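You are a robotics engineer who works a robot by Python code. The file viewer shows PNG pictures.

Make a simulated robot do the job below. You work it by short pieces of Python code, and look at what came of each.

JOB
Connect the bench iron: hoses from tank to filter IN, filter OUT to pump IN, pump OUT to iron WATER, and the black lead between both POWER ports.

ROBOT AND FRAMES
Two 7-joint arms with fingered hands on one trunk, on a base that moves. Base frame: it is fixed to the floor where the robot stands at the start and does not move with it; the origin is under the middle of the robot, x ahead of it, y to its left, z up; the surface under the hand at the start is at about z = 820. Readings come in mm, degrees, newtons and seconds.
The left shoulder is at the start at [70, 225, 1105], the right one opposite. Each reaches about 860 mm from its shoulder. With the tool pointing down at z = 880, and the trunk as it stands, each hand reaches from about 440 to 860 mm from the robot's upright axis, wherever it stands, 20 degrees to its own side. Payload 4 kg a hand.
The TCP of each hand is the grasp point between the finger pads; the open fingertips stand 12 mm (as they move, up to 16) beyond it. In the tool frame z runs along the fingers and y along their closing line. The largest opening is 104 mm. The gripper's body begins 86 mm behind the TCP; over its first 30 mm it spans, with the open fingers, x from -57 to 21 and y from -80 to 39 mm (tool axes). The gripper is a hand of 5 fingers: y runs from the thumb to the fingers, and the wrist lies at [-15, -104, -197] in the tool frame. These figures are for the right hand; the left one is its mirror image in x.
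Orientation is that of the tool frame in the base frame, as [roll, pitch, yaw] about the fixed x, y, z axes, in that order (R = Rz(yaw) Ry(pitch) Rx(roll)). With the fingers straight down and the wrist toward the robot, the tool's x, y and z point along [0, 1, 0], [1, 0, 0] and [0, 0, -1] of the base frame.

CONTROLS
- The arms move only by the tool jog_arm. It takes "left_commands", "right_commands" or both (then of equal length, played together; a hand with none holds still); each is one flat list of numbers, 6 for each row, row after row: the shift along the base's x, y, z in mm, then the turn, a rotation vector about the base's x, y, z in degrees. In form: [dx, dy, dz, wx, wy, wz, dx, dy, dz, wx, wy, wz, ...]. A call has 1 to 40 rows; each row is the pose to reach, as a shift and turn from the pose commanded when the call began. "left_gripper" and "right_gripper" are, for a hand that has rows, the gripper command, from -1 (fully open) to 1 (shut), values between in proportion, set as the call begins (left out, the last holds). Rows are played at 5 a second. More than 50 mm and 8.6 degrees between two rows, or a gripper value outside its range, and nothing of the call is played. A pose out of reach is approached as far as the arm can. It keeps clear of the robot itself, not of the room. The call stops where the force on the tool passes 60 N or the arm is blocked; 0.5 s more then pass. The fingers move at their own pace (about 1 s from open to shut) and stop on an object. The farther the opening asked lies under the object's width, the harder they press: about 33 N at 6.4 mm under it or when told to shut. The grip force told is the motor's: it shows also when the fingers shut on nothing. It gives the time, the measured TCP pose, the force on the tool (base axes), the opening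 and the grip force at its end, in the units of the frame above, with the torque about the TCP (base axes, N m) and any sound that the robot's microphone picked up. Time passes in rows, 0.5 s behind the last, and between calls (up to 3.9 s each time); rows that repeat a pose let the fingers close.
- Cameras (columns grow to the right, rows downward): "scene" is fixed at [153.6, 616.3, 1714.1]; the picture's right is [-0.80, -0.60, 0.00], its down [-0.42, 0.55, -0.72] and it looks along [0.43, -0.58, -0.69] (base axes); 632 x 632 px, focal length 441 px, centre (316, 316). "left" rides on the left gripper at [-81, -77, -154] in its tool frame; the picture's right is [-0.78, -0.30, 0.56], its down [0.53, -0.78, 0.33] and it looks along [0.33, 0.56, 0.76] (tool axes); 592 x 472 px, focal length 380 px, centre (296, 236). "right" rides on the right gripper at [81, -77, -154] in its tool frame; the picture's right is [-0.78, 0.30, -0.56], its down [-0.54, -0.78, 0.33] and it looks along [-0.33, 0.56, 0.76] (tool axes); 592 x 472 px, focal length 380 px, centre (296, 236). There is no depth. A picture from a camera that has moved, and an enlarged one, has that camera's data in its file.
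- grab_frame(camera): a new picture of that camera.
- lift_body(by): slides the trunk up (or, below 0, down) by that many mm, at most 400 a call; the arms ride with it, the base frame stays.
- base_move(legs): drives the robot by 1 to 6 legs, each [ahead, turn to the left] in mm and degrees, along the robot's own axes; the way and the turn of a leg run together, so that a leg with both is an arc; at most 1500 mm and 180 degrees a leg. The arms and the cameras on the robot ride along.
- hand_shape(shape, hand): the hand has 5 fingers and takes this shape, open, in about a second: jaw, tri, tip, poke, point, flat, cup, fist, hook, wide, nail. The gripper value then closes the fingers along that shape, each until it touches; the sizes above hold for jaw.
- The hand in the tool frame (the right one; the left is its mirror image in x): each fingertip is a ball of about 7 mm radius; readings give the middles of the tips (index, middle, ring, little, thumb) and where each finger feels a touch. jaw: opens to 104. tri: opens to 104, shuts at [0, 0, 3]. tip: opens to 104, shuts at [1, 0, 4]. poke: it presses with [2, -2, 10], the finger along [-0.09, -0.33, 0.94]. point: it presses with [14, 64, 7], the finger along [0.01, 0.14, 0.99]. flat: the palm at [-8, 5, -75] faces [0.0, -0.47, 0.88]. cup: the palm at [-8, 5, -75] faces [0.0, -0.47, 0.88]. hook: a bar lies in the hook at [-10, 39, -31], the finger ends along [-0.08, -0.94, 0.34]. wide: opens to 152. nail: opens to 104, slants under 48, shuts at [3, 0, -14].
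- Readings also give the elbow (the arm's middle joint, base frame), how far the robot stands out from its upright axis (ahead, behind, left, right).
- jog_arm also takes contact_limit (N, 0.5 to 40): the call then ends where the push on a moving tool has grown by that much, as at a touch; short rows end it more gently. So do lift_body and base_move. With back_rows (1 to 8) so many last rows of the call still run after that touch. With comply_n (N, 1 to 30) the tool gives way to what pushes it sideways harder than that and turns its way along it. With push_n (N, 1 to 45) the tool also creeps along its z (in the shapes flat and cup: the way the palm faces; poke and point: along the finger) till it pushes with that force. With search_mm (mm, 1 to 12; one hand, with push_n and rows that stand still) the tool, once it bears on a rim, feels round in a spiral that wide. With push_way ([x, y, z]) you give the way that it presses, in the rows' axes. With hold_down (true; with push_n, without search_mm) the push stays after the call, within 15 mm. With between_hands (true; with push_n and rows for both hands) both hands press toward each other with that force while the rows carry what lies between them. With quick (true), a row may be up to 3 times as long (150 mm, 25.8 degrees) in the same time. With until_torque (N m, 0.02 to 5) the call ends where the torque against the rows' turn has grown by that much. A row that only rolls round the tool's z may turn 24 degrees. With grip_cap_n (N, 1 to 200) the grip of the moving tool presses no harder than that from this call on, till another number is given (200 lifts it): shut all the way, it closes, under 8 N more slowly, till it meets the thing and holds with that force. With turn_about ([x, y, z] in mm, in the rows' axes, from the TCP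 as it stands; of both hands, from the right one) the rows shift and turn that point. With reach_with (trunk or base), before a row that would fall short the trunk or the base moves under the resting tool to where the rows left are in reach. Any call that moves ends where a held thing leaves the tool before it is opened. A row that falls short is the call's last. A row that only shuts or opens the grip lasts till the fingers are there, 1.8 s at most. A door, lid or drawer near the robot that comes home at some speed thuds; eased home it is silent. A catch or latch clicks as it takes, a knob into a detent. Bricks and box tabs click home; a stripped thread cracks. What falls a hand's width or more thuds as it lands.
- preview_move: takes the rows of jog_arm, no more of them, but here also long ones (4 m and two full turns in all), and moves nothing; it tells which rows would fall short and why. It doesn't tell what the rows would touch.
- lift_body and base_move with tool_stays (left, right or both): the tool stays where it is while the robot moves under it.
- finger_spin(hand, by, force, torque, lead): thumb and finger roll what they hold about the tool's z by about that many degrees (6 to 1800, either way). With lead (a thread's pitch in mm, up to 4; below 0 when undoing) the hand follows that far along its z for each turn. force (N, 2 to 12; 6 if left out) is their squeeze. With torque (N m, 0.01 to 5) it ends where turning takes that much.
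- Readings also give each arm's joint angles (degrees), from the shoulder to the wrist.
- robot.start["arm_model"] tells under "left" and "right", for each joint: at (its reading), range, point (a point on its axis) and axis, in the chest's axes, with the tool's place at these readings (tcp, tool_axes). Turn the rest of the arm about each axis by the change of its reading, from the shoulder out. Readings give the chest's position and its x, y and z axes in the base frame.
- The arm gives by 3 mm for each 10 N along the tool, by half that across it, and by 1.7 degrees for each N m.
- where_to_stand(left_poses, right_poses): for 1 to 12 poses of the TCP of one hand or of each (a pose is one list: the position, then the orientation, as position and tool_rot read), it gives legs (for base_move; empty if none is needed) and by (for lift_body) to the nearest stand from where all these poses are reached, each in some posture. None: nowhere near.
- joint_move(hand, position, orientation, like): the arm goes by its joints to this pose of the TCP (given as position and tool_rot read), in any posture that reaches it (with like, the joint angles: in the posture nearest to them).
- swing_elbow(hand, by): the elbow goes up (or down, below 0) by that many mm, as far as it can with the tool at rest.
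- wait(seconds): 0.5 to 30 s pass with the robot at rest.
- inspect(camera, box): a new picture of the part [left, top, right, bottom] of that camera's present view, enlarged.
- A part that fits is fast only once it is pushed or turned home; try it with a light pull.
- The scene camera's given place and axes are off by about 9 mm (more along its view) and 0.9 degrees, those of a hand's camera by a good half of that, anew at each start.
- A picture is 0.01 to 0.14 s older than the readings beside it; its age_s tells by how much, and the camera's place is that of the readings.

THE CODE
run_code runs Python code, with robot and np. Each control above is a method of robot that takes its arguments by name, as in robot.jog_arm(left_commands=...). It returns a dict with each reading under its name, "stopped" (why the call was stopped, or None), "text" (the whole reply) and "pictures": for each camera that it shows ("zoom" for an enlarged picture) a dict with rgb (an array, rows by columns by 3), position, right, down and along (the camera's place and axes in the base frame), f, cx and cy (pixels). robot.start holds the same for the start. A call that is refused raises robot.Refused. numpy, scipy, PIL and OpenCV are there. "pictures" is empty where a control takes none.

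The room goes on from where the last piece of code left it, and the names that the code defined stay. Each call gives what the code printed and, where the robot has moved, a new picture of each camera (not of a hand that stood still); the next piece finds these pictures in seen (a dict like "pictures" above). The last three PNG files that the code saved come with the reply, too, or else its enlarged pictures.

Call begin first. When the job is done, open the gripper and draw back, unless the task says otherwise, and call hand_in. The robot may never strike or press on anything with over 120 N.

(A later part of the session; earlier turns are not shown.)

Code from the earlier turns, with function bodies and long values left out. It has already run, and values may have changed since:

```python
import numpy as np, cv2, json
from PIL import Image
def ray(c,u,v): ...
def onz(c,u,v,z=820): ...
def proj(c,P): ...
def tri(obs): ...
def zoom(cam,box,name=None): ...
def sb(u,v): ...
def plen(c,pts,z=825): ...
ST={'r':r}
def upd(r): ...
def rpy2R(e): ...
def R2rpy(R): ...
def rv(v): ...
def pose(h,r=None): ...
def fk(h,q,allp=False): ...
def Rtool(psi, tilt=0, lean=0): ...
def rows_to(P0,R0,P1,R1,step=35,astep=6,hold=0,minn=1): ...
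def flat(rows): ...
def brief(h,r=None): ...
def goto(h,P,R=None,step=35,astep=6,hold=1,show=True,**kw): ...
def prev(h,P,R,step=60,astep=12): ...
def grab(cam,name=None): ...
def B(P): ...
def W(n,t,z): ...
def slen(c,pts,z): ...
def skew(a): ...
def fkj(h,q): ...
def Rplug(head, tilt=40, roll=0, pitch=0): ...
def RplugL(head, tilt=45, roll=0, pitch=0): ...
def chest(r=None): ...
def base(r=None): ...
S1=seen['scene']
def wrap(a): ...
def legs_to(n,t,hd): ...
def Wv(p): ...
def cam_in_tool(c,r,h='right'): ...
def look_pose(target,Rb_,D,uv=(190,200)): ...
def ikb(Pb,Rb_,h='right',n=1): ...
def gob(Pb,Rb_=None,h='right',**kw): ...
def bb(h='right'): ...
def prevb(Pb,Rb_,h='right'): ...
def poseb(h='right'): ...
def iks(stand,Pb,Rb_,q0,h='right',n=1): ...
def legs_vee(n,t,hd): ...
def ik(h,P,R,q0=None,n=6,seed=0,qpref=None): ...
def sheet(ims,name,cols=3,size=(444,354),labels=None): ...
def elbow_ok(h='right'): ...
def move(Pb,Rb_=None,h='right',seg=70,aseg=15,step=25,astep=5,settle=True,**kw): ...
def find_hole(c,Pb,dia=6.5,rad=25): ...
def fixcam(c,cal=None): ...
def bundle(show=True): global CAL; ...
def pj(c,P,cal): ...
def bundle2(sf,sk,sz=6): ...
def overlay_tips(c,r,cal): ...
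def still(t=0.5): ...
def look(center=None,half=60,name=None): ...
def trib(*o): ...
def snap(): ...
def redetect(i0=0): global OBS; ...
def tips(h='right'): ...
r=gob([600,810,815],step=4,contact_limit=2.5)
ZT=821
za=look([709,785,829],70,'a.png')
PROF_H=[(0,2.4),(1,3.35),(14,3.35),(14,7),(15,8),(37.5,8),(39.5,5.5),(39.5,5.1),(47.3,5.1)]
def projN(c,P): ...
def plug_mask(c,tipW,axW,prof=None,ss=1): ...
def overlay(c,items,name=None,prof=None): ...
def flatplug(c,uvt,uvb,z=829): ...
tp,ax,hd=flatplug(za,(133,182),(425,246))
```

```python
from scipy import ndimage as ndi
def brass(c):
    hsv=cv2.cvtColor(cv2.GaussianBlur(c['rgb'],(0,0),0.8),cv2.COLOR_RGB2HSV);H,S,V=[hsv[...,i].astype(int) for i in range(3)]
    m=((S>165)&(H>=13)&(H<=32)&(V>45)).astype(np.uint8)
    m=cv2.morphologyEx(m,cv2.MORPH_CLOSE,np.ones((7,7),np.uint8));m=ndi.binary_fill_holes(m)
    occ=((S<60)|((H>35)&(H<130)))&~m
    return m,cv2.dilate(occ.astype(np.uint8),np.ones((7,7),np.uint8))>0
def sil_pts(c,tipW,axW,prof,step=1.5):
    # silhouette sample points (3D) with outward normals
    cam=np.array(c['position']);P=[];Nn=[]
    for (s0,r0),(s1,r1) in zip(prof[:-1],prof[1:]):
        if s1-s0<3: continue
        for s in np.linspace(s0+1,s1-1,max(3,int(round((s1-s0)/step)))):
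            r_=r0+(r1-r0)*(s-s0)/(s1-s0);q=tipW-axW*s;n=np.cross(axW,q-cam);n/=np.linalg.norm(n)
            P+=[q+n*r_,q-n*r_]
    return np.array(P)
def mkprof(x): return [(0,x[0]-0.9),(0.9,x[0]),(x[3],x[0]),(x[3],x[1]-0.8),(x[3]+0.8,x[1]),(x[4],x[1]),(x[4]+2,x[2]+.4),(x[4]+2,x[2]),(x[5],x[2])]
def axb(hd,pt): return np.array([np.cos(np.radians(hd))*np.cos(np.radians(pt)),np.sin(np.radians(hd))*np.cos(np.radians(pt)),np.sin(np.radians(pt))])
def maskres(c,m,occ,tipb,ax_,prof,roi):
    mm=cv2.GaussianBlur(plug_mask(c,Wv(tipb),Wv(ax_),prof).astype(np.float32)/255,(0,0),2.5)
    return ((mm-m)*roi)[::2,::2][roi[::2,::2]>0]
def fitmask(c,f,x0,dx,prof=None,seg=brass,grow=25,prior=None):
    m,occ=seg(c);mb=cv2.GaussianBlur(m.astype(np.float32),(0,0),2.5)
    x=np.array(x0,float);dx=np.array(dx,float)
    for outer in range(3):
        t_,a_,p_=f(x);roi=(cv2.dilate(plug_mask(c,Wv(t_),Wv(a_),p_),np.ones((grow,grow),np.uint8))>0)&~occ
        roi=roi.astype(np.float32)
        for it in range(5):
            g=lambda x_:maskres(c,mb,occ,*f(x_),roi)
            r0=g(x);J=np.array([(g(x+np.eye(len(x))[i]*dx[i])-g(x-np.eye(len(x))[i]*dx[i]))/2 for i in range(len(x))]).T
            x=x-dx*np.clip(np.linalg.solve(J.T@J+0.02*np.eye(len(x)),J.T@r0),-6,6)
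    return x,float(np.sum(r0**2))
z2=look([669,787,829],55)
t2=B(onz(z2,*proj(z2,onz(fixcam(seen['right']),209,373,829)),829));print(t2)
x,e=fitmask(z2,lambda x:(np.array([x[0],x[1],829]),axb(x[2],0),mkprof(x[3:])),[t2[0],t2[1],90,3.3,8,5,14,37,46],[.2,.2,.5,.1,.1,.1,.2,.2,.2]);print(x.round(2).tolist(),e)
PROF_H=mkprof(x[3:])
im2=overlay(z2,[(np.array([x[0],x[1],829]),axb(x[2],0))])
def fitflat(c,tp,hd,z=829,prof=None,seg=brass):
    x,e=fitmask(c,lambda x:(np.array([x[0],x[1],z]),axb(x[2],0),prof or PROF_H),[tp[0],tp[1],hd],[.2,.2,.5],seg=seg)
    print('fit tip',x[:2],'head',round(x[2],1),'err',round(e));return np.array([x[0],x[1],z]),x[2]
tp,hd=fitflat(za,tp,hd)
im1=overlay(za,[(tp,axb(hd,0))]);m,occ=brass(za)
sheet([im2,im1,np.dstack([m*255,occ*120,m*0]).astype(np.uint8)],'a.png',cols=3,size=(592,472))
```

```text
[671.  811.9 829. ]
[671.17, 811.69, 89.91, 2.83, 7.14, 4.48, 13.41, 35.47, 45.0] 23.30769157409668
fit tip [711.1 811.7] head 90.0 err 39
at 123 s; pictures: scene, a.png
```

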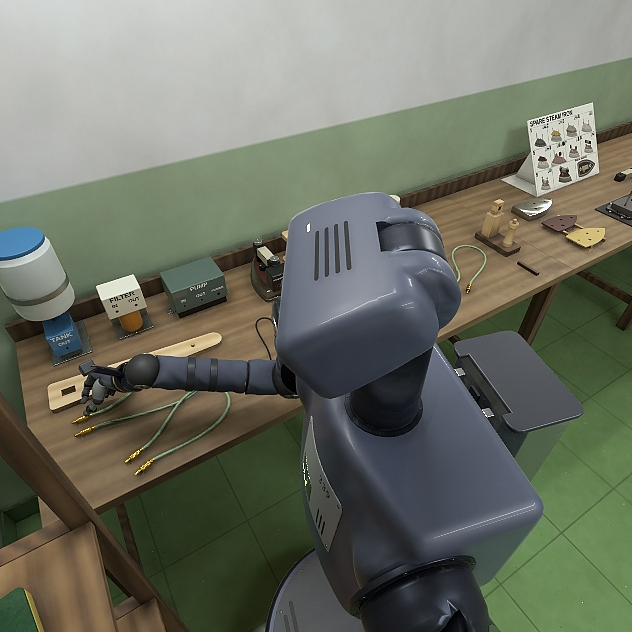

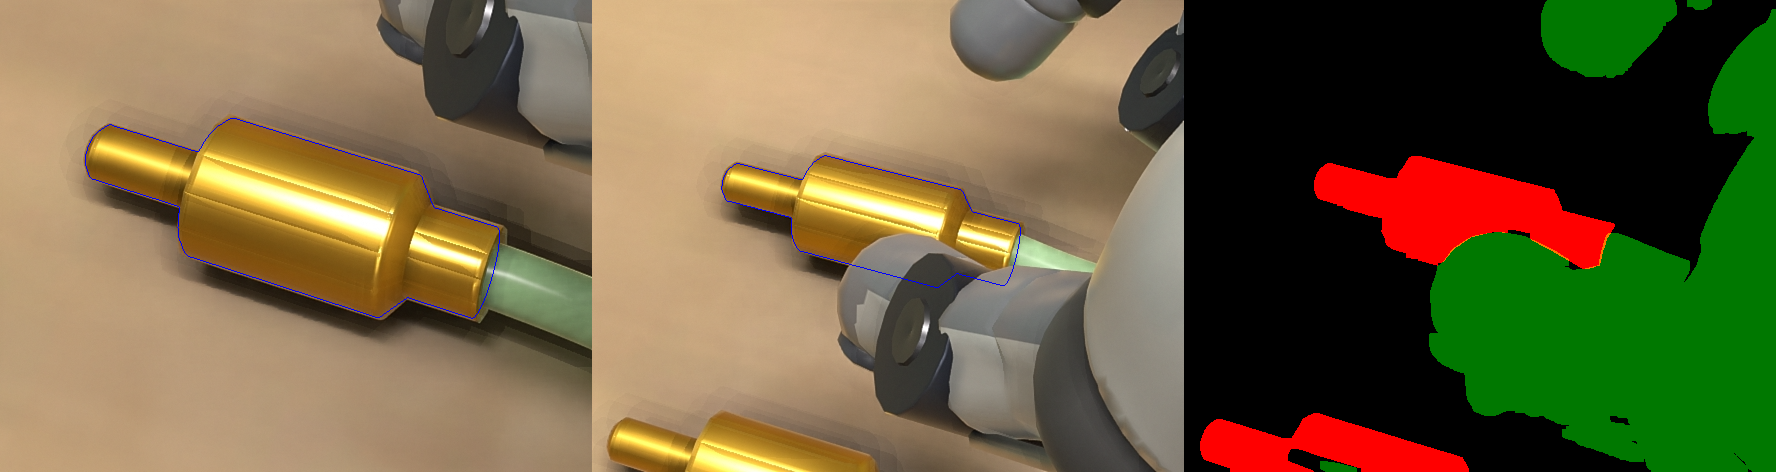

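```python
G=np.array([0,-0.7,3.3])
def descend(tp,hd,tilt=42,s=26,zt=None):
    R_=Rplug(hd,tilt,0);g=tp-axb(hd,0)*s;g[2]=(zt or ZT)+9
    P_=g-R_@G
    if not move(P_+[0,0,22],R_,seg=100): return
    gob(P_+[0,0,7],R_,step=5,hold=2,contact_limit=3)
    r=gob(P_+[0,0,-3],R_,step=1.5,contact_limit=2)
    print('touch',r.get('right_touch'),'goal',P_);print(tips()[[0,4]])
descend(tp,hd)
zz=look(tp-axb(hd,0)*22,55);overlay(zz,[(tp,axb(hd,0))],'a.png');
```

```text
P [711.3 784.  855.8] F [ 0.1  0.4 -0.4] w 21.9 gf 0.1 q [  0  25  13  99   0 -55  86] el [475. 363. 939.] stop None
P [711.9 781.8 839.6] F [-0.2 -0.2 -0.3] w 21.9 gf 0.0 q [  0  24  13  96   0 -52  86] el [472. 362. 932.] stop None
P [712.7 784.4 832.1] F [ 0.1 -0.6 -0.6] w 25.3 gf 0.0 q [  0  23  13  95  -2 -51  86] el [471. 364. 935.] stop stopped in row 7 (right hand): the force on the tool changed by as much as was asked; the commanded pose now lies on the row's line, as far along as the tool got
touch [None, None, None, None, [-6.5, -21.8, 10.6]] goal [711.8 783.5 832.5]
[[731.4 786.8 829. ]
 [693.1 786.1 828.9]]
at 128 s; pictures: scene, right, a.png
```

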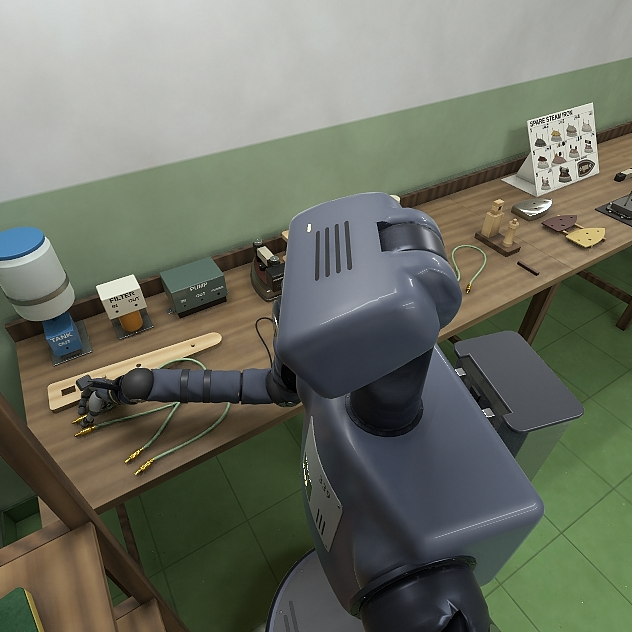

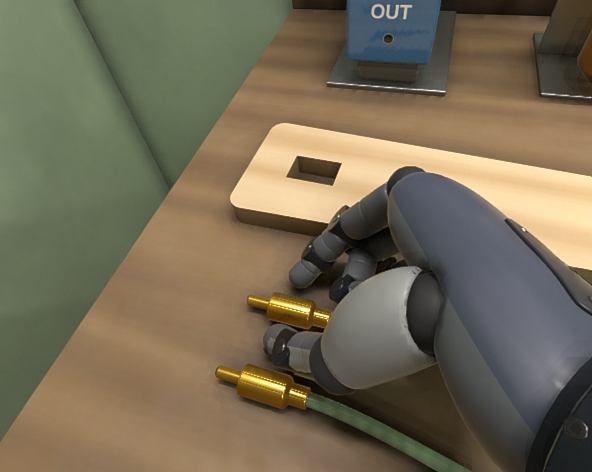

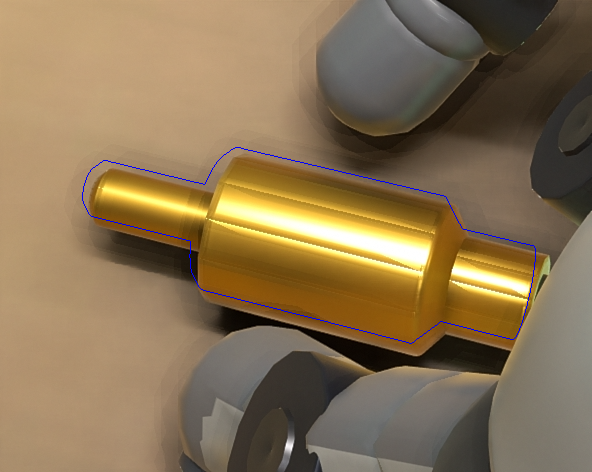

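```python
def jog(d,n=1,hold=0,w=(0,0,0),h='right',show=True,**kw):
    d=Wv(d);w=Wv(w);rows=[np.r_[d*k/n,w*k/n] for k in range(1,n+1)];rows+=[rows[-1]]*hold
    r=upd(robot.jog_arm(**{h+'_commands':flat(rows)},**kw))
    if show: bb(h)
    return r
tp2,hd2=fitflat(zz,tp,hd)
jog([-1,0,0.3],1,1)
r=jog([0,0,0],1,5,right_gripper=1);print(r.get('right_touch'),r['right_fingertips'])
z0=look(tp-axb(hd,0)*22,55);tp3,hd3=fitflat(z0,tp2,hd2,828.5)
P,R=poseb();TIP=R.T@(tp3-P);AX=R.T@axb(hd3,0);print('in hand',TIP,AX.round(3).tolist())
r=jog([0,0,30],6,2);print(r.get('right_touch'))
def inhand(name='a.png',half=55):
    still();P,R=poseb();z=look(P+R@(TIP-AX*15),half);P,R=poseb();overlay(z,[(P+R@TIP,R@AX)],name);return z
z1=inhand()
```

```text
fit tip [710.2 810.8] head 90.0 err 134
P [712.1 786.1 832.8] F [0.1 0.1 0. ] w 24.1 gf 0.0 q [  0  23  13  95  -2 -51  86] el [471. 364. 935.] stop None
P [711.7 784.1 833.2] F [-0.1  0.2  0.7] w 6.8 gf 33.2 q [  0  23  13  95  -2 -51  86] el [468. 365. 932.] stop None
[[0.2, 6.3, 4.3], None, None, None, [-0.4, -7.9, 3.0]] [[1.0, 9.0, 4.0], [-9.3, -3.3, -56.7], [-25.4, -6.9, -64.5], [-37.4, -7.6, -68.9], [-0.1, -12.5, 2.4]]
fit tip [708.3 811.1] head 94.0 err 467
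in hand [16.9 -3.4 21.5] [0.743, -0.069, 0.666]
P [711.9 785.2 856.7] F [-0.4 -0.1  0. ] w 0.0 gf 9.4 q [  0  24  14  98   0 -55  85] el [474. 365. 936.] stop stopped in row 6 (right hand): the held thing left the tool; the commanded pose is now the measured one
None
at 134 s; pictures: scene, right, a.png
```

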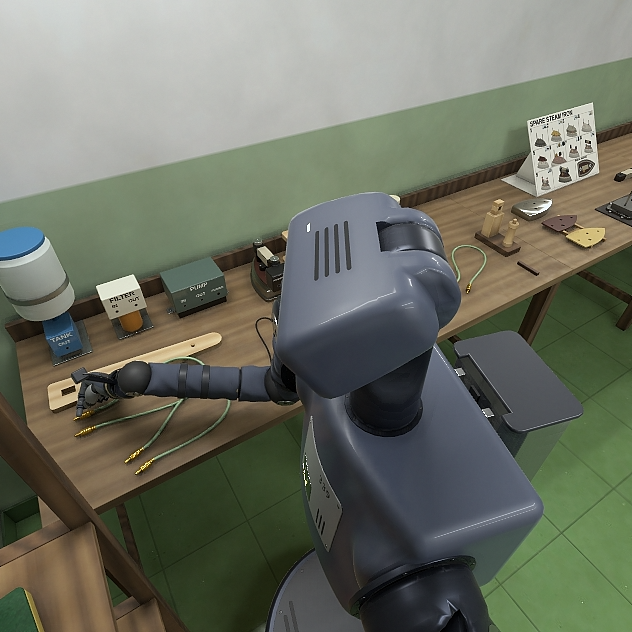

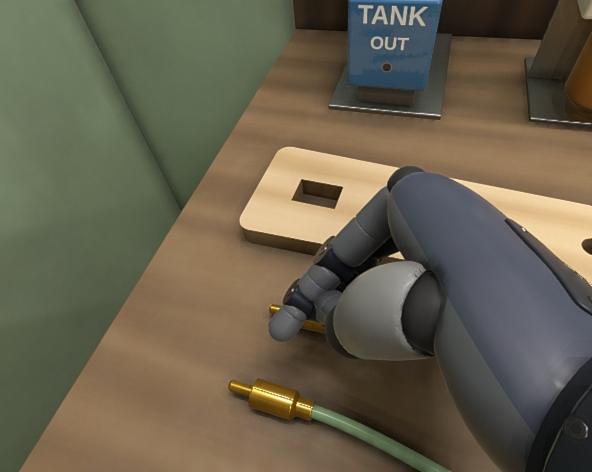

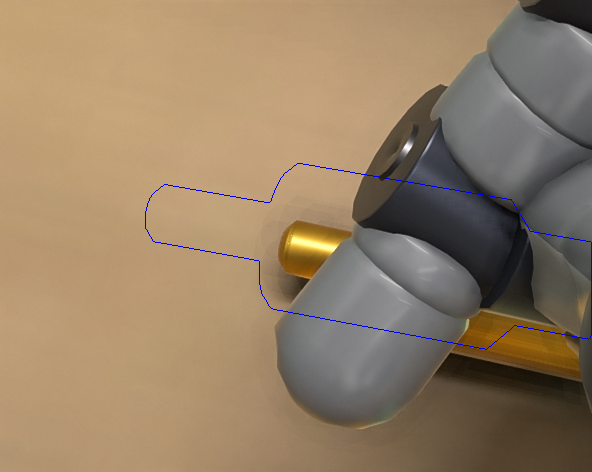

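```python
Image.fromarray(z0['rgb']).save('a.png')
r=jog([0,0,10],2,5,right_gripper=0.5);print(r['right_fingertips'])
zz=look([710,790,829],55,'b.png')
```

```text
P [711.8 785.1 867.3] F [-0.1 -0.   0.1] w 24.9 gf 0.1 q [  1  24  14 100   0 -57  85] el [476. 363. 938.] stop None
[[-0.7, 19.3, 3.6], [-8.7, -3.5, -47.5], [-24.8, -7.5, -54.1], [-35.3, -7.9, -61.7], [0.1, -20.9, 3.1]]
at 136 s; pictures: scene, right, a.png, b.png
```

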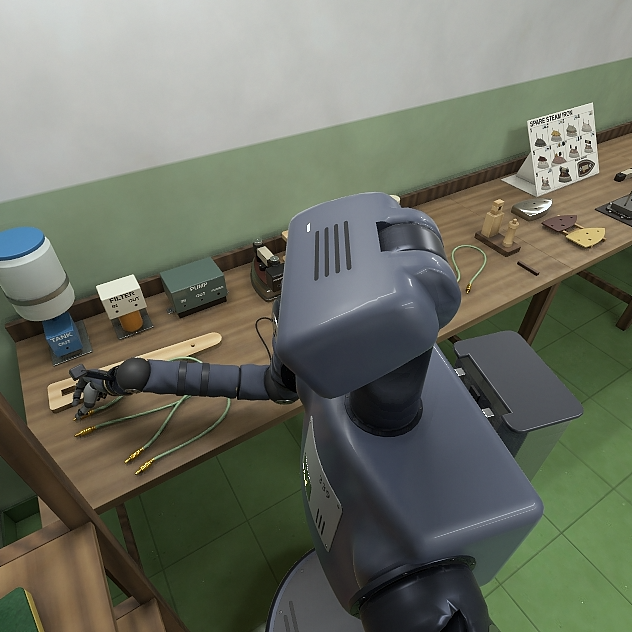

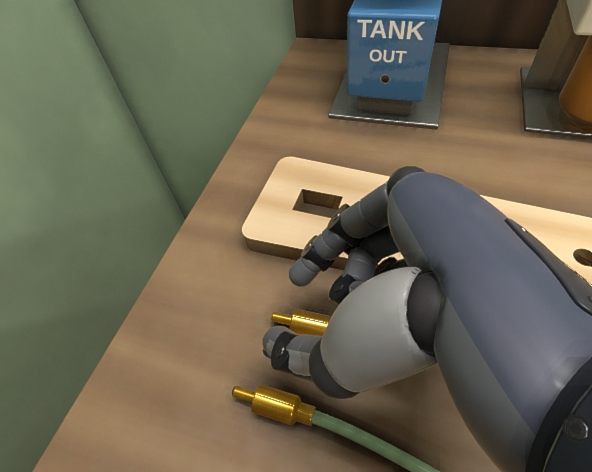

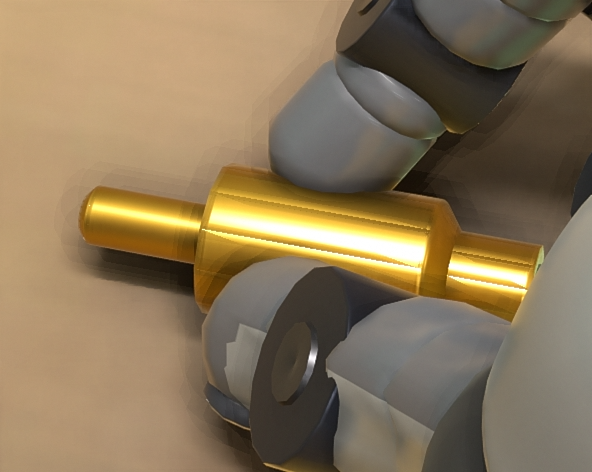

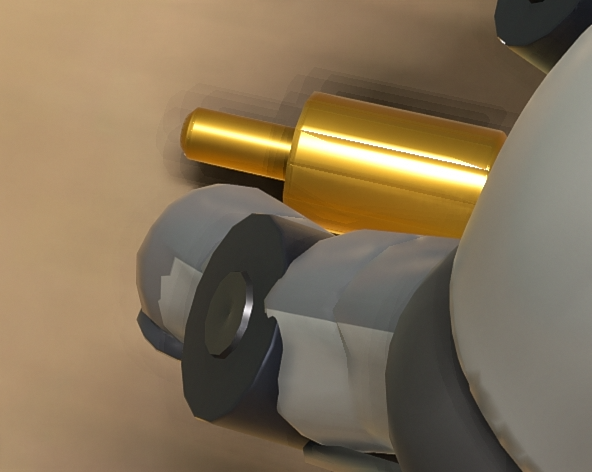

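```python
move([690,740,920],Rplug(90,20,0))
r=upd(robot.hand_shape(shape='nail',hand='right'))
ims=[]
for g in [0.3,0.5,0.7,0.85]:
    r=jog([0,0,0],1,4,show=False,right_gripper=g);r=still()
    print(g,r['right_gripper_width'],r['right_fingertips'])
    ims.append(zoom('right',[220,220,400,364])['rgb'])
    u,v=proj(S1,pose('right')[0]);ims.append(cv2.resize(zoom('scene',[u-30,v-40,u+30,v+20])['rgb'],(472,472)))
sheet(ims,'a.png',cols=4,size=(444,400))
```

```text
P [690.4 741.5 919.5] F [-0.2 -0.   0.1] w 24.9 gf 0.0 q [  7  32   9 110   2 -92  77] el [521. 386. 962.] stop None
0.3 36.6 [[2.0, 25.7, -13.9], [-8.9, -4.6, -47.6], [-24.8, -7.5, -54.1], [-37.1, -8.5, -61.6], [2.3, -25.7, -14.9]]
0.5 25.3 [[2.6, 19.7, -12.7], [-8.9, -4.6, -47.6], [-25.6, -6.8, -56.3], [-37.1, -8.5, -61.6], [2.4, -20.8, -14.7]]
0.7 15.4 [[3.0, 14.8, -14.2], [-8.9, -4.6, -47.6], [-25.6, -6.8, -56.3], [-37.1, -8.5, -61.6], [2.1, -16.2, -14.9]]
0.85 7.3 [[3.9, 11.5, -12.5], [-8.4, -2.7, -46.2], [-24.9, -6.9, -54.9], [-35.8, -8.9, -62.9], [2.4, -12.3, -14.1]]
at 149 s; pictures: scene, right, a.png
```

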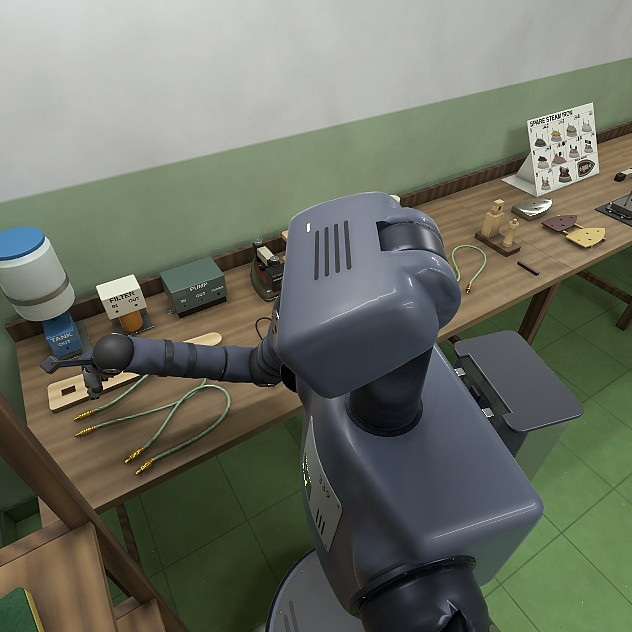

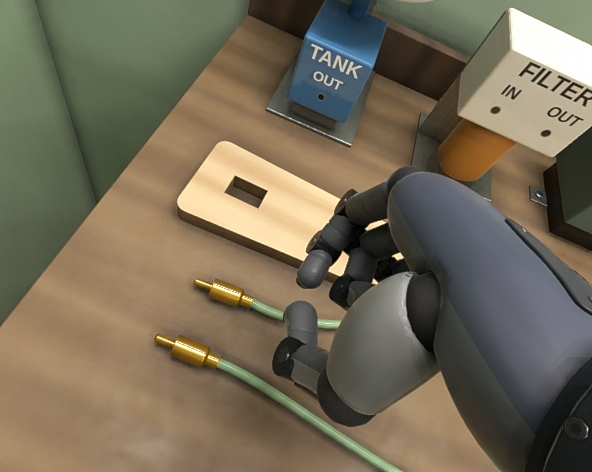

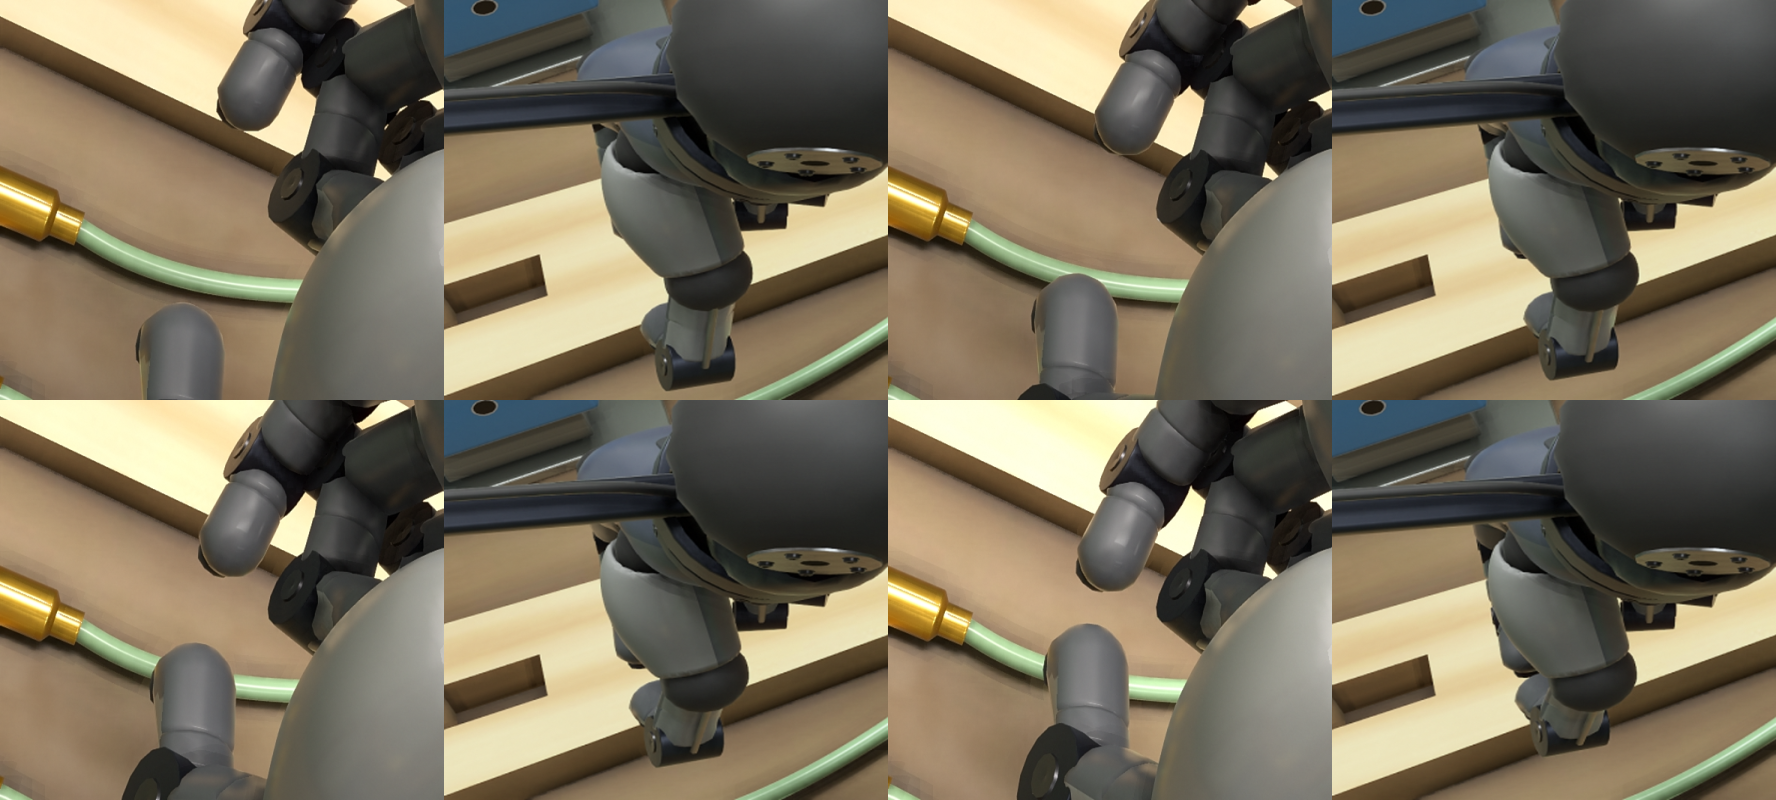

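```python
r=upd(robot.hand_shape(shape='tip',hand='right'))
r=jog([0,0,0],1,4,show=False,right_gripper=0.55)
move([700,745,885],Rplug(90,40,0))
za=look([715,778,829],60,'a.png')
def autoflat(c,guess,z=828.5):
    m,occ=brass(c);lab,n=ndi.label(m);p=proj(c,Wv(guess));best=None
    for i in range(1,n+1):
        ys,xs=np.nonzero(lab==i)
        if len(ys)<300: continue
        d=np.hypot(xs.mean()-p[0],ys.mean()-p[1])
        if best is None or d<best[0]: best=(d,xs,ys)
    _,xs,ys=best;Q=np.array([B(onz(c,x+.5,y+.5,z)) for x,y in zip(xs[::15],ys[::15])])[:,:2]
    mu=Q.mean(0);d=np.linalg.svd(Q-mu,full_matrices=False)[2][0];s=(Q-mu)@d
    if s.max()<-s.min(): d=-d;s=-s
    return fitflat(c,np.r_[mu+d*s.max(),z],np.degrees(np.arctan2(d[1],d[0])),z)
tp,hd=autoflat(za,[715,778,829]);overlay(za,[(tp,axb(hd,0))],'a.png');
```

```text
P [698.1 745.8 885.6] F [ 0.4  0.  -0. ] w 24.3 gf 0.1 q [ -5  25  18 110   3 -63  83] el [472. 339. 938.] stop None
fit tip [718.8 806.1] head 92.1 err 23
at 154 s; pictures: scene, right, a.png
```

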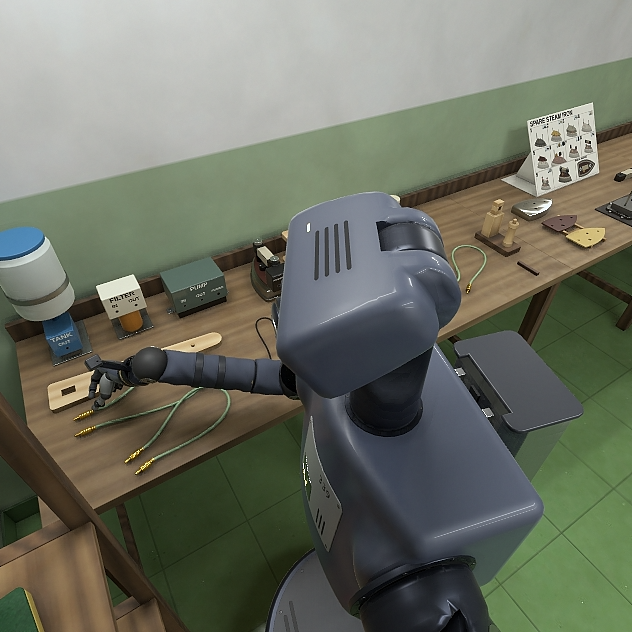

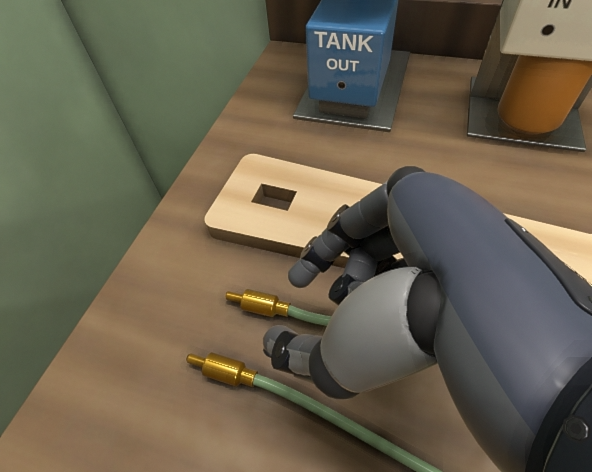

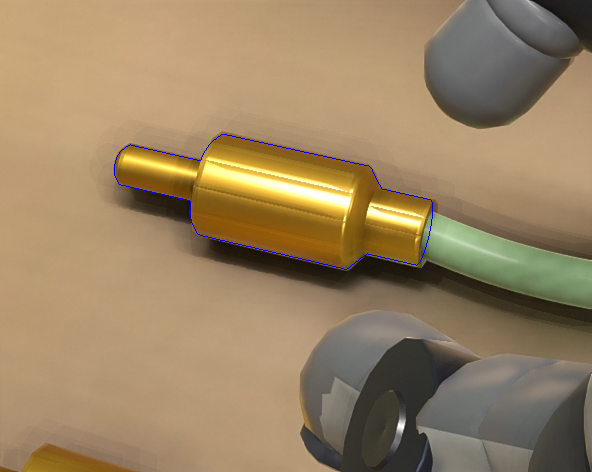

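```python
descend(tp,hd,tilt=40)
r=jog([0,0,0],1,3,push_n=3,push_way=[0,0,-1]);print(r.get('right_touch'))
r=jog([0,0,0],1,8,right_gripper=1,grip_cap_n=8,push_n=3,push_way=[0,0,-1]);print(r.get('right_touch'),r['right_fingertips'][0],r['right_fingertips'][4])
r=still();bb();print(r.get('right_touch'))
z0=look(tp-axb(hd,0)*22,55);tp3,hd3=fitflat(z0,tp,hd,828.5)
P,R=poseb();TIP=R.T@(tp3-P);AX=R.T@axb(hd3,0);print('in hand',TIP,AX.round(3).tolist())
r=jog([0,0,9],3,2);print(r.get('right_touch'))
z1=inhand();i1=overlay(z1,[(poseb()[0]+poseb()[1]@TIP,poseb()[1]@AX)])
r=still(4);bb();print(r.get('right_touch'))
z2=inhand();i2=overlay(z2,[(poseb()[0]+poseb()[1]@TIP,poseb()[1]@AX)])
sheet([overlay(z0,[(tp3,axb(hd3,0))]),i1,i2],'a.png',size=(592,472))
```

```text
P [723.  776.5 854.5] F [ 0.6 -0.2 -0.2] w 24.3 gf 0.1 q [  0  26  15  97   5 -55  81] el [486. 362. 943.] stop None
P [720.1 778.7 838.9] F [ 0.1 -0.2 -0.4] w 24.3 gf 0.0 q [  0  25  14  95   3 -53  82] el [480. 365. 941.] stop None
P [720.7 777.6 831.9] F [-0.9 -0.1  0.1] w 23.9 gf 0.0 q [  0  25  14  94   3 -52  82] el [477. 363. 937.] stop stopped in row 8 (right hand): the force on the tool changed by as much as was asked; the commanded pose now lies on the row's line, as far along as the tool got
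touch [None, None, None, None, [-4.4, -21.9, 11.6]] goal [720.5 778.  832.5]
[[738.1 781.1 828.7]
 [700.6 778.9 829.6]]
P [720.6 779.6 831.7] F [-1.  -0.3  2.2] w 23.9 gf 0.0 q [  0  25  14  94   3 -52  82] el [472. 365. 940.] stop None
[None, None, None, None, [-4.7, -18.9, 10.6]]
P [721.  779.7 831.4] F [-0.6  0.2  3. ] w 10.0 gf 8.0 q [  0  25  14  94   3 -51  82] el [475. 363. 935.] stop None
[[0.9, 7.1, 5.7], None, None, None, [-0.2, -10.3, 5.0]] [2.0, 11.3, 4.1] [2.2, -13.9, 2.8]
P [721.  779.7 831.3] F [-0.2  0.3  2.9] w 10.2 gf 8.1 q [  0  25  14  94   3 -51  82] el [475. 363. 935.] stop None
[[1.1, 7.8, 4.7], None, None, None, [-0.2, -8.3, 4.6]]
fit tip [716.8 805.8] head 92.4 err 146
in hand [18.3 -3.3 19. ] [0.766, -0.008, 0.643]
P [721.  779.1 838.8] F [ 0.1  0.1 -0. ] w 8.8 gf 3.3 q [  0  25  14  95   3 -53  81] el [479. 363. 941.] stop None
[[0.1, 7.0, 5.4], None, None, None, [-0.2, -8.5, 3.6]]
P [720.9 779.1 838.7] F [-0.1 -0.  -0.3] w 9.8 gf 3.5 q [  0  25  14  95   3 -53  81] el [479. 363. 941.] stop None
[[0.1, 7.0, 5.4], None, None, None, [0.7, -8.3, 3.8]]
at 170 s; pictures: scene, right, a.png
```

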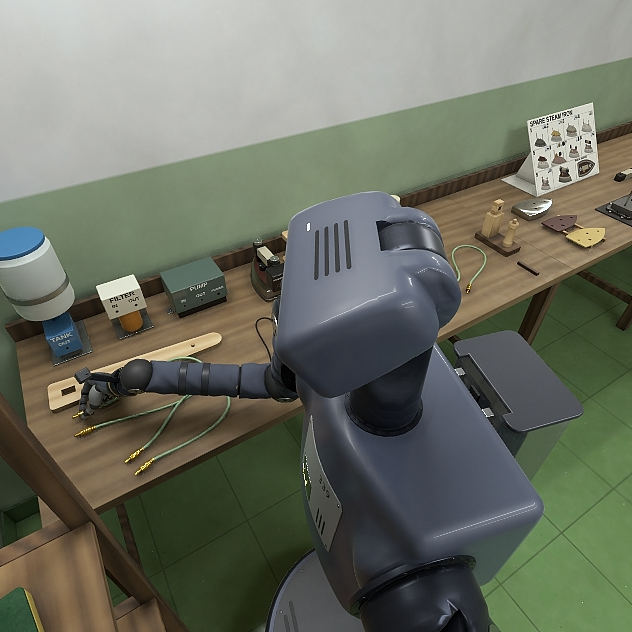

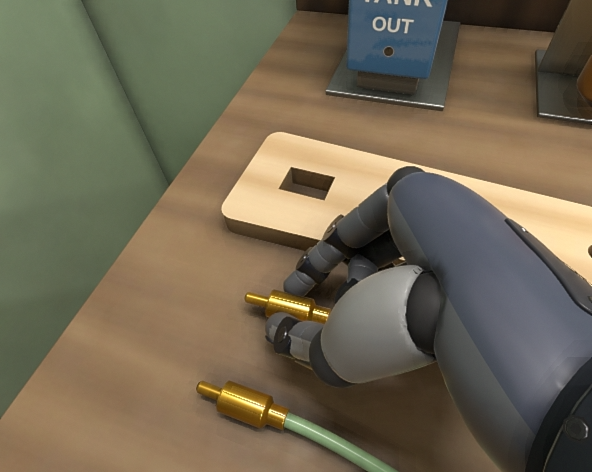

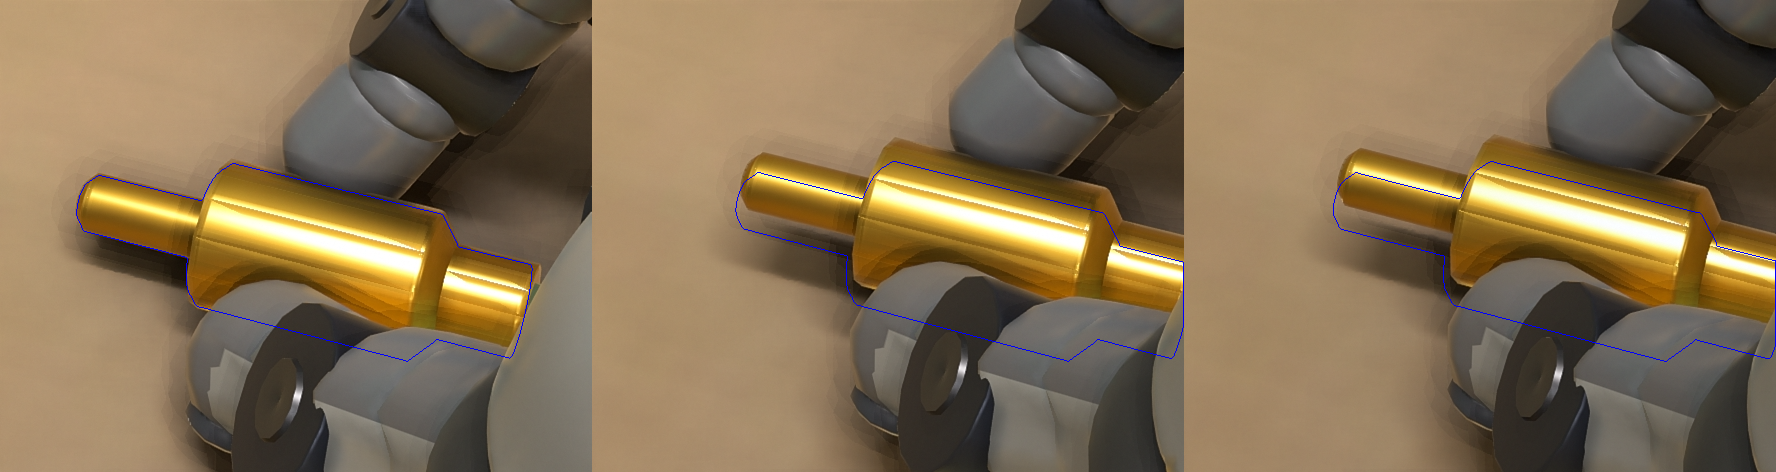

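```python
ims=[];lb=[]
for cap in [6,10,14]:
    r=jog([0,0,0],1,6,right_gripper=1,grip_cap_n=cap);print(r.get('right_touch'),r['right_fingertips'][0],r['right_fingertips'][4])
    ims.append(zoom('right',[230,262,340,350])['rgb']);lb.append('%d %.1f'%(cap,r['right_finger_force']))
    if r['stopped']: break
sheet(ims,'a.png',size=(592,472),labels=lb)
print(r['text'][-900:])
```

```text
P [720.9 779.1 838.7] F [-0.1  0.1  0. ] w 10.7 gf 2.8 q [  0  25  14  95   3 -53  81] el [479. 363. 941.] stop None
[[-0.7, 6.4, 5.3], None, None, None, [0.7, -8.4, 4.3]] [1.0, 11.3, 4.6] [0.8, -14.0, 3.5]
P [720.9 779.1 838.7] F [ 0.  -0.  -0.3] w 10.2 gf 5.1 q [  0  25  14  95   3 -53  81] el [479. 363. 941.] stop None
[[0.4, 6.8, 4.2], None, None, None, [0.8, -7.9, 4.2]] [1.0, 11.3, 4.6] [1.9, -13.7, 3.2]
P [720.9 779.1 838.7] F [-0.2 -0.  -0.1] w 11.1 gf 6.1 q [  0  25  14  95   3 -53  81] el [479. 363. 941.] stop None
[[-0.3, 6.8, 3.7], None, None, None, [1.0, -7.7, 4.3]] [1.0, 11.3, 4.6] [1.2, -13.6, 3.0]
.5, -35.0, 0.2]
left_elbow: [-64.6, 408.2, 957.7]
right_position: [957.0, 459.2, 838.7]
right_tool_rot: [-179.9, -40.0, 70.3]
right_contact_force: [-0.3, 0.3, 0.6]
right_mean force: [-0.24, 0.05, -0.1]
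right_ft_torque: [-0.01, -0.03, 0.0]
right_gripper_width: 11.1
right_finger_force: 6.1
right_shape: tip
right_fingertips: [[1.0, 11.3, 4.6], [-8.5, -1.4, -59.0], [-24.8, -2.9, -64.5], [-37.2, -5.4, -70.2], [1.2, -13.6, 3.0]]
right_touch: [[-0.3, 6.8, 3.7], -, -, -, [1.0, -7.7, 4.3]]
right_joint angles: [0.2, 25.0, 14.4, 95.1, 3.2, -52.7, 81.2]
right_elbow: [579.4, 161.4, 940.6]
right joints allow a turn about the tool's z of: [170.0, -340.0]
trunk travel left (down, up): [-731.0, 209.0]
robot x, y, heading: [227.0, 306.3, 53.4]
stands out: [572.0, 270.0, 376.0, 556.0]
chest position: [229.6, 310.5, 1236.1]
chest axes: [[0.598, 0.8015, -0.0001], [-0.8015, 0.598, 0.0001], [0.0001, 0.0, 1.0]]
at 175 s; pictures: scene, a.png
```

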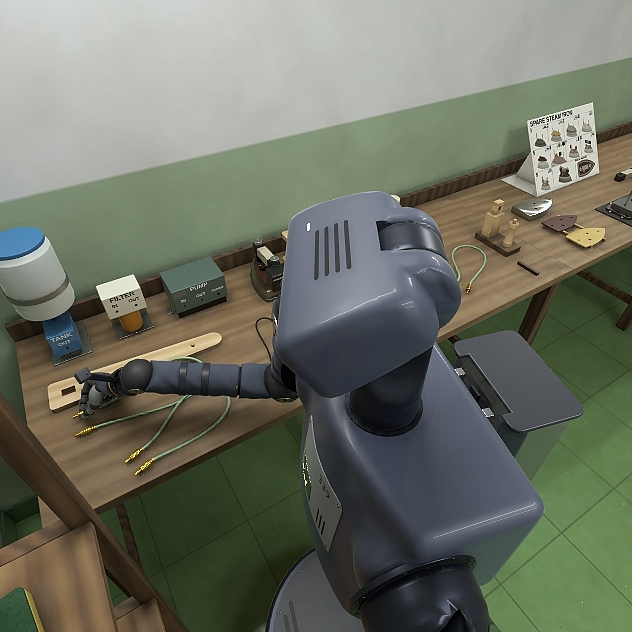

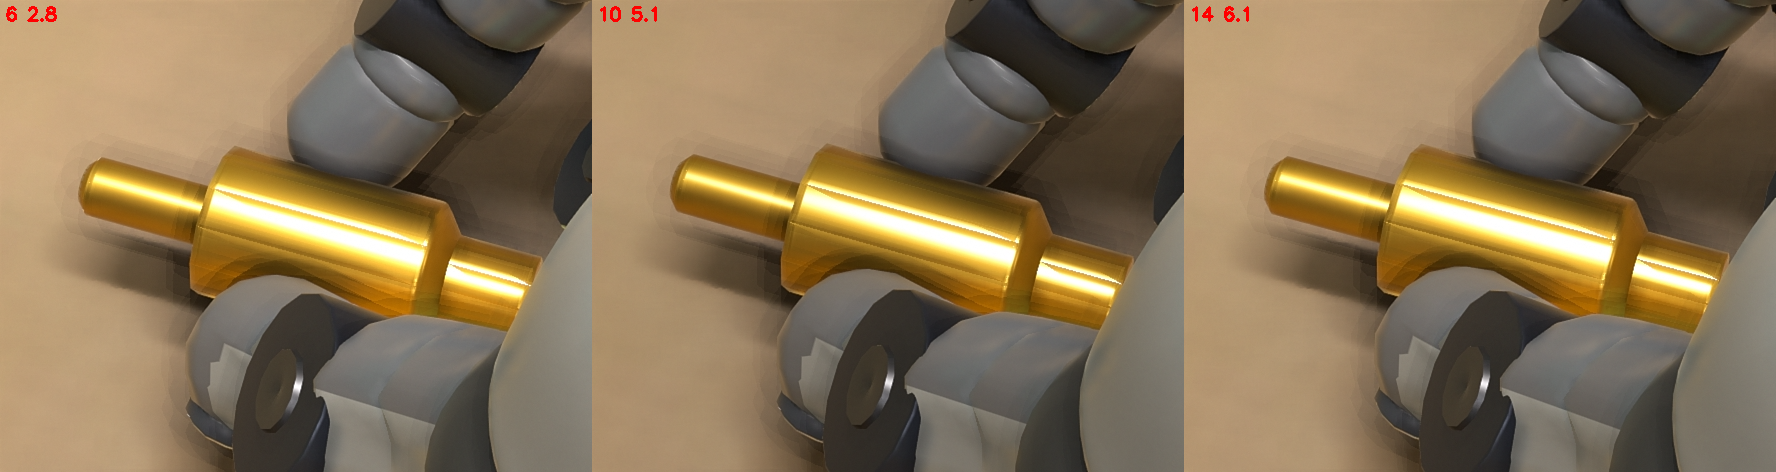

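```python
ims=[];lb=[]
for cap in [20,27]:
    r=jog([0,0,0],1,8,right_gripper=1,grip_cap_n=cap);print(r.get('right_touch'),r['right_fingertips'][0],r['right_fingertips'][4])
    ims.append(zoom('right',[230,262,340,350])['rgb']);lb.append('%d %.1f'%(cap,r['right_finger_force']))
    if r['stopped']: break
r=still(6);bb();print(r.get('right_touch'))
ims.append(zoom('right',[230,262,340,350])['rgb']);lb.append('wait %.1f'%(r['right_finger_force']))
sheet(ims,'a.png',size=(592,472),labels=lb)
```

```text
P [720.9 779.1 838.7] F [-0.1 -0.1 -0.2] w 8.9 gf 8.7 q [  0  25  14  95   3 -53  81] el [479. 363. 941.] stop None
[[0.9, 5.6, 4.9], None, None, None, [1.2, -7.8, 2.9]] [1.0, 11.3, 4.6] [0.9, -13.2, 3.3]
P [720.9 779.1 838.7] F [-0.  -0.1 -0.2] w 8.9 gf 12.2 q [  0  25  14  95   3 -53  81] el [479. 363. 941.] stop None
[[0.6, 6.0, 4.2], None, None, None, [0.4, -8.8, 4.0]] [1.0, 11.3, 4.6] [2.2, -13.0, 2.9]
P [720.9 779.1 838.7] F [-0.1 -0.1 -0.3] w 8.9 gf 12.4 q [  0  25  14  95   3 -53  81] el [479. 363. 941.] stop None
[[-0.6, 6.1, 4.3], None, None, None, [0.7, -8.3, 4.0]]
at 185 s; pictures: scene, a.png
```

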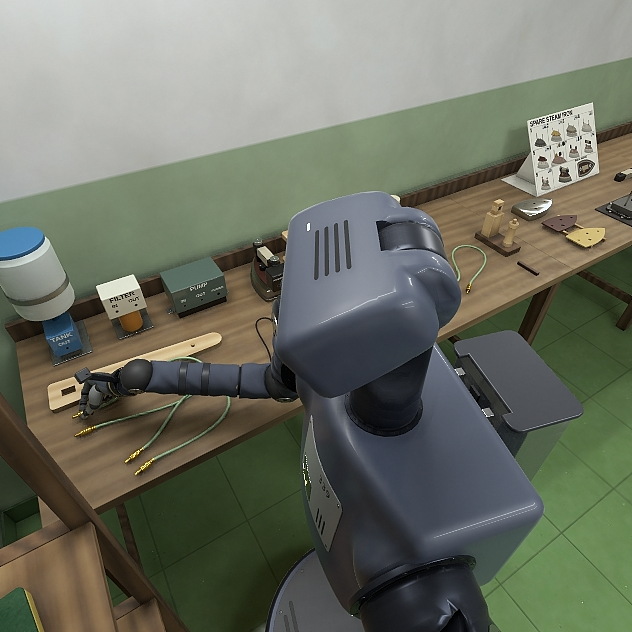

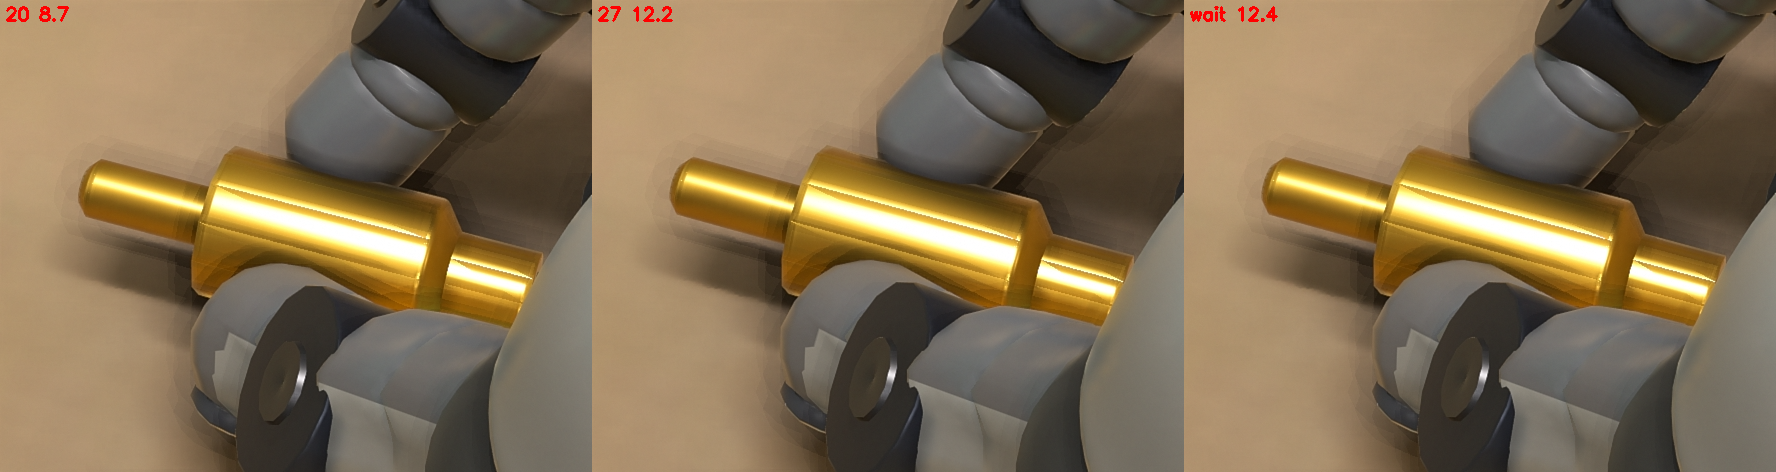

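```python
def plug_now():
    P,R=poseb();return P+R@TIP,R@AX
def hp(a): return np.degrees(np.arctan2(a[1],a[0])),np.degrees(np.arcsin(a[2]))
def fit_hand(z,mode='piv',prof=None,seg=None,s=26,store=True):
    # plug pose in the hand: pinch point may shift across the view, the axis may turn
    global TIP,AX
    prof=prof or PROF_H;seg=seg or brass
    P,R=poseb();tip,ax=plug_now();g=tip-ax*s;h0,p0=hp(ax)
    v=g-B(np.array(z['position']));v/=np.linalg.norm(v);e1=np.cross(v,ax);e1/=np.linalg.norm(e1)
    def f(x):
        a=axb(x[0],x[1]);return g+e1*x[2]+a*(s+(x[3] if len(x)>3 else 0))+(v*x[4] if len(x)>4 else 0),a,prof
    x0=[h0,p0,0]+([0] if mode!='piv' else [])+([0] if mode=='all' else [])
    x,e=fitmask(z,f,x0,[.5,.8,.15,.15,.6][:len(x0)],seg=seg)
    t_,a_,_=f(x);print(mode,'tip',t_,'head/pitch',x[:2],'shift',x[2:],'err',round(e))
    if store: TIP=R.T@(t_-P);AX=R.T@a_
    return overlay(z,[(t_,a_)],prof=prof)
z=inhand();fit_hand(z,'all',store=False);fit_hand(z,'slide',store=False);i1=fit_hand(z,'piv');print(TIP,AX.round(3).tolist())
move(poseb()[0]+[0,0,45],step=10)
move([770,720,915],Rplug(45,40,12),step=15,astep=4)
z=inhand();fit_hand(z,'all',store=False);i2=fit_hand(z,'piv');print(TIP,AX.round(3).tolist())
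sheet([i1,i2],'a.png',cols=2,size=(592,472))
```

```text
all tip [719.1 805.8 835.6] head/pitch [93.   2.1] shift [2.  0.1 2.2] err 140
slide tip [718.5 805.2 837.1] head/pitch [92.3  0.9] shift [ 1.9 -0.1] err 145
piv tip [718.6 805.3 836.9] head/pitch [92.1  0.5] shift [1.9] err 146
[18.9 -1.4 18.2] [0.772, -0.003, 0.636]
HALT at 1 of 1 elbow ok True err 28.7 0.0
P [720.6 778.3 855. ] F [ 1.   1.2 -0.4] w 0.0 gf 10.2 q [  1  25  15  97   4 -55  81] el [482. 364. 942.] stop stopped in row 4 (right hand): the held thing left the tool; the commanded pose is now the measured one
P [768.3 718.6 913.6] F [-0.2 -0.   0.3] w 0.0 gf 26.8 q [ 15  14  24 101 -24 -89 106] el [446. 455. 932.] stop None
all tip [803.5 735.6 866.8] head/pitch [45.9 12.7] shift [ 3.8  1.3 54. ] err 441
piv tip [782.  721.6 890.1] head/pitch [ 16.  -59.4] shift [3.] err 343
[-4.7 12.3 24. ] [-0.168, 0.416, 0.894]
at 193 s; pictures: scene, right, a.png
```

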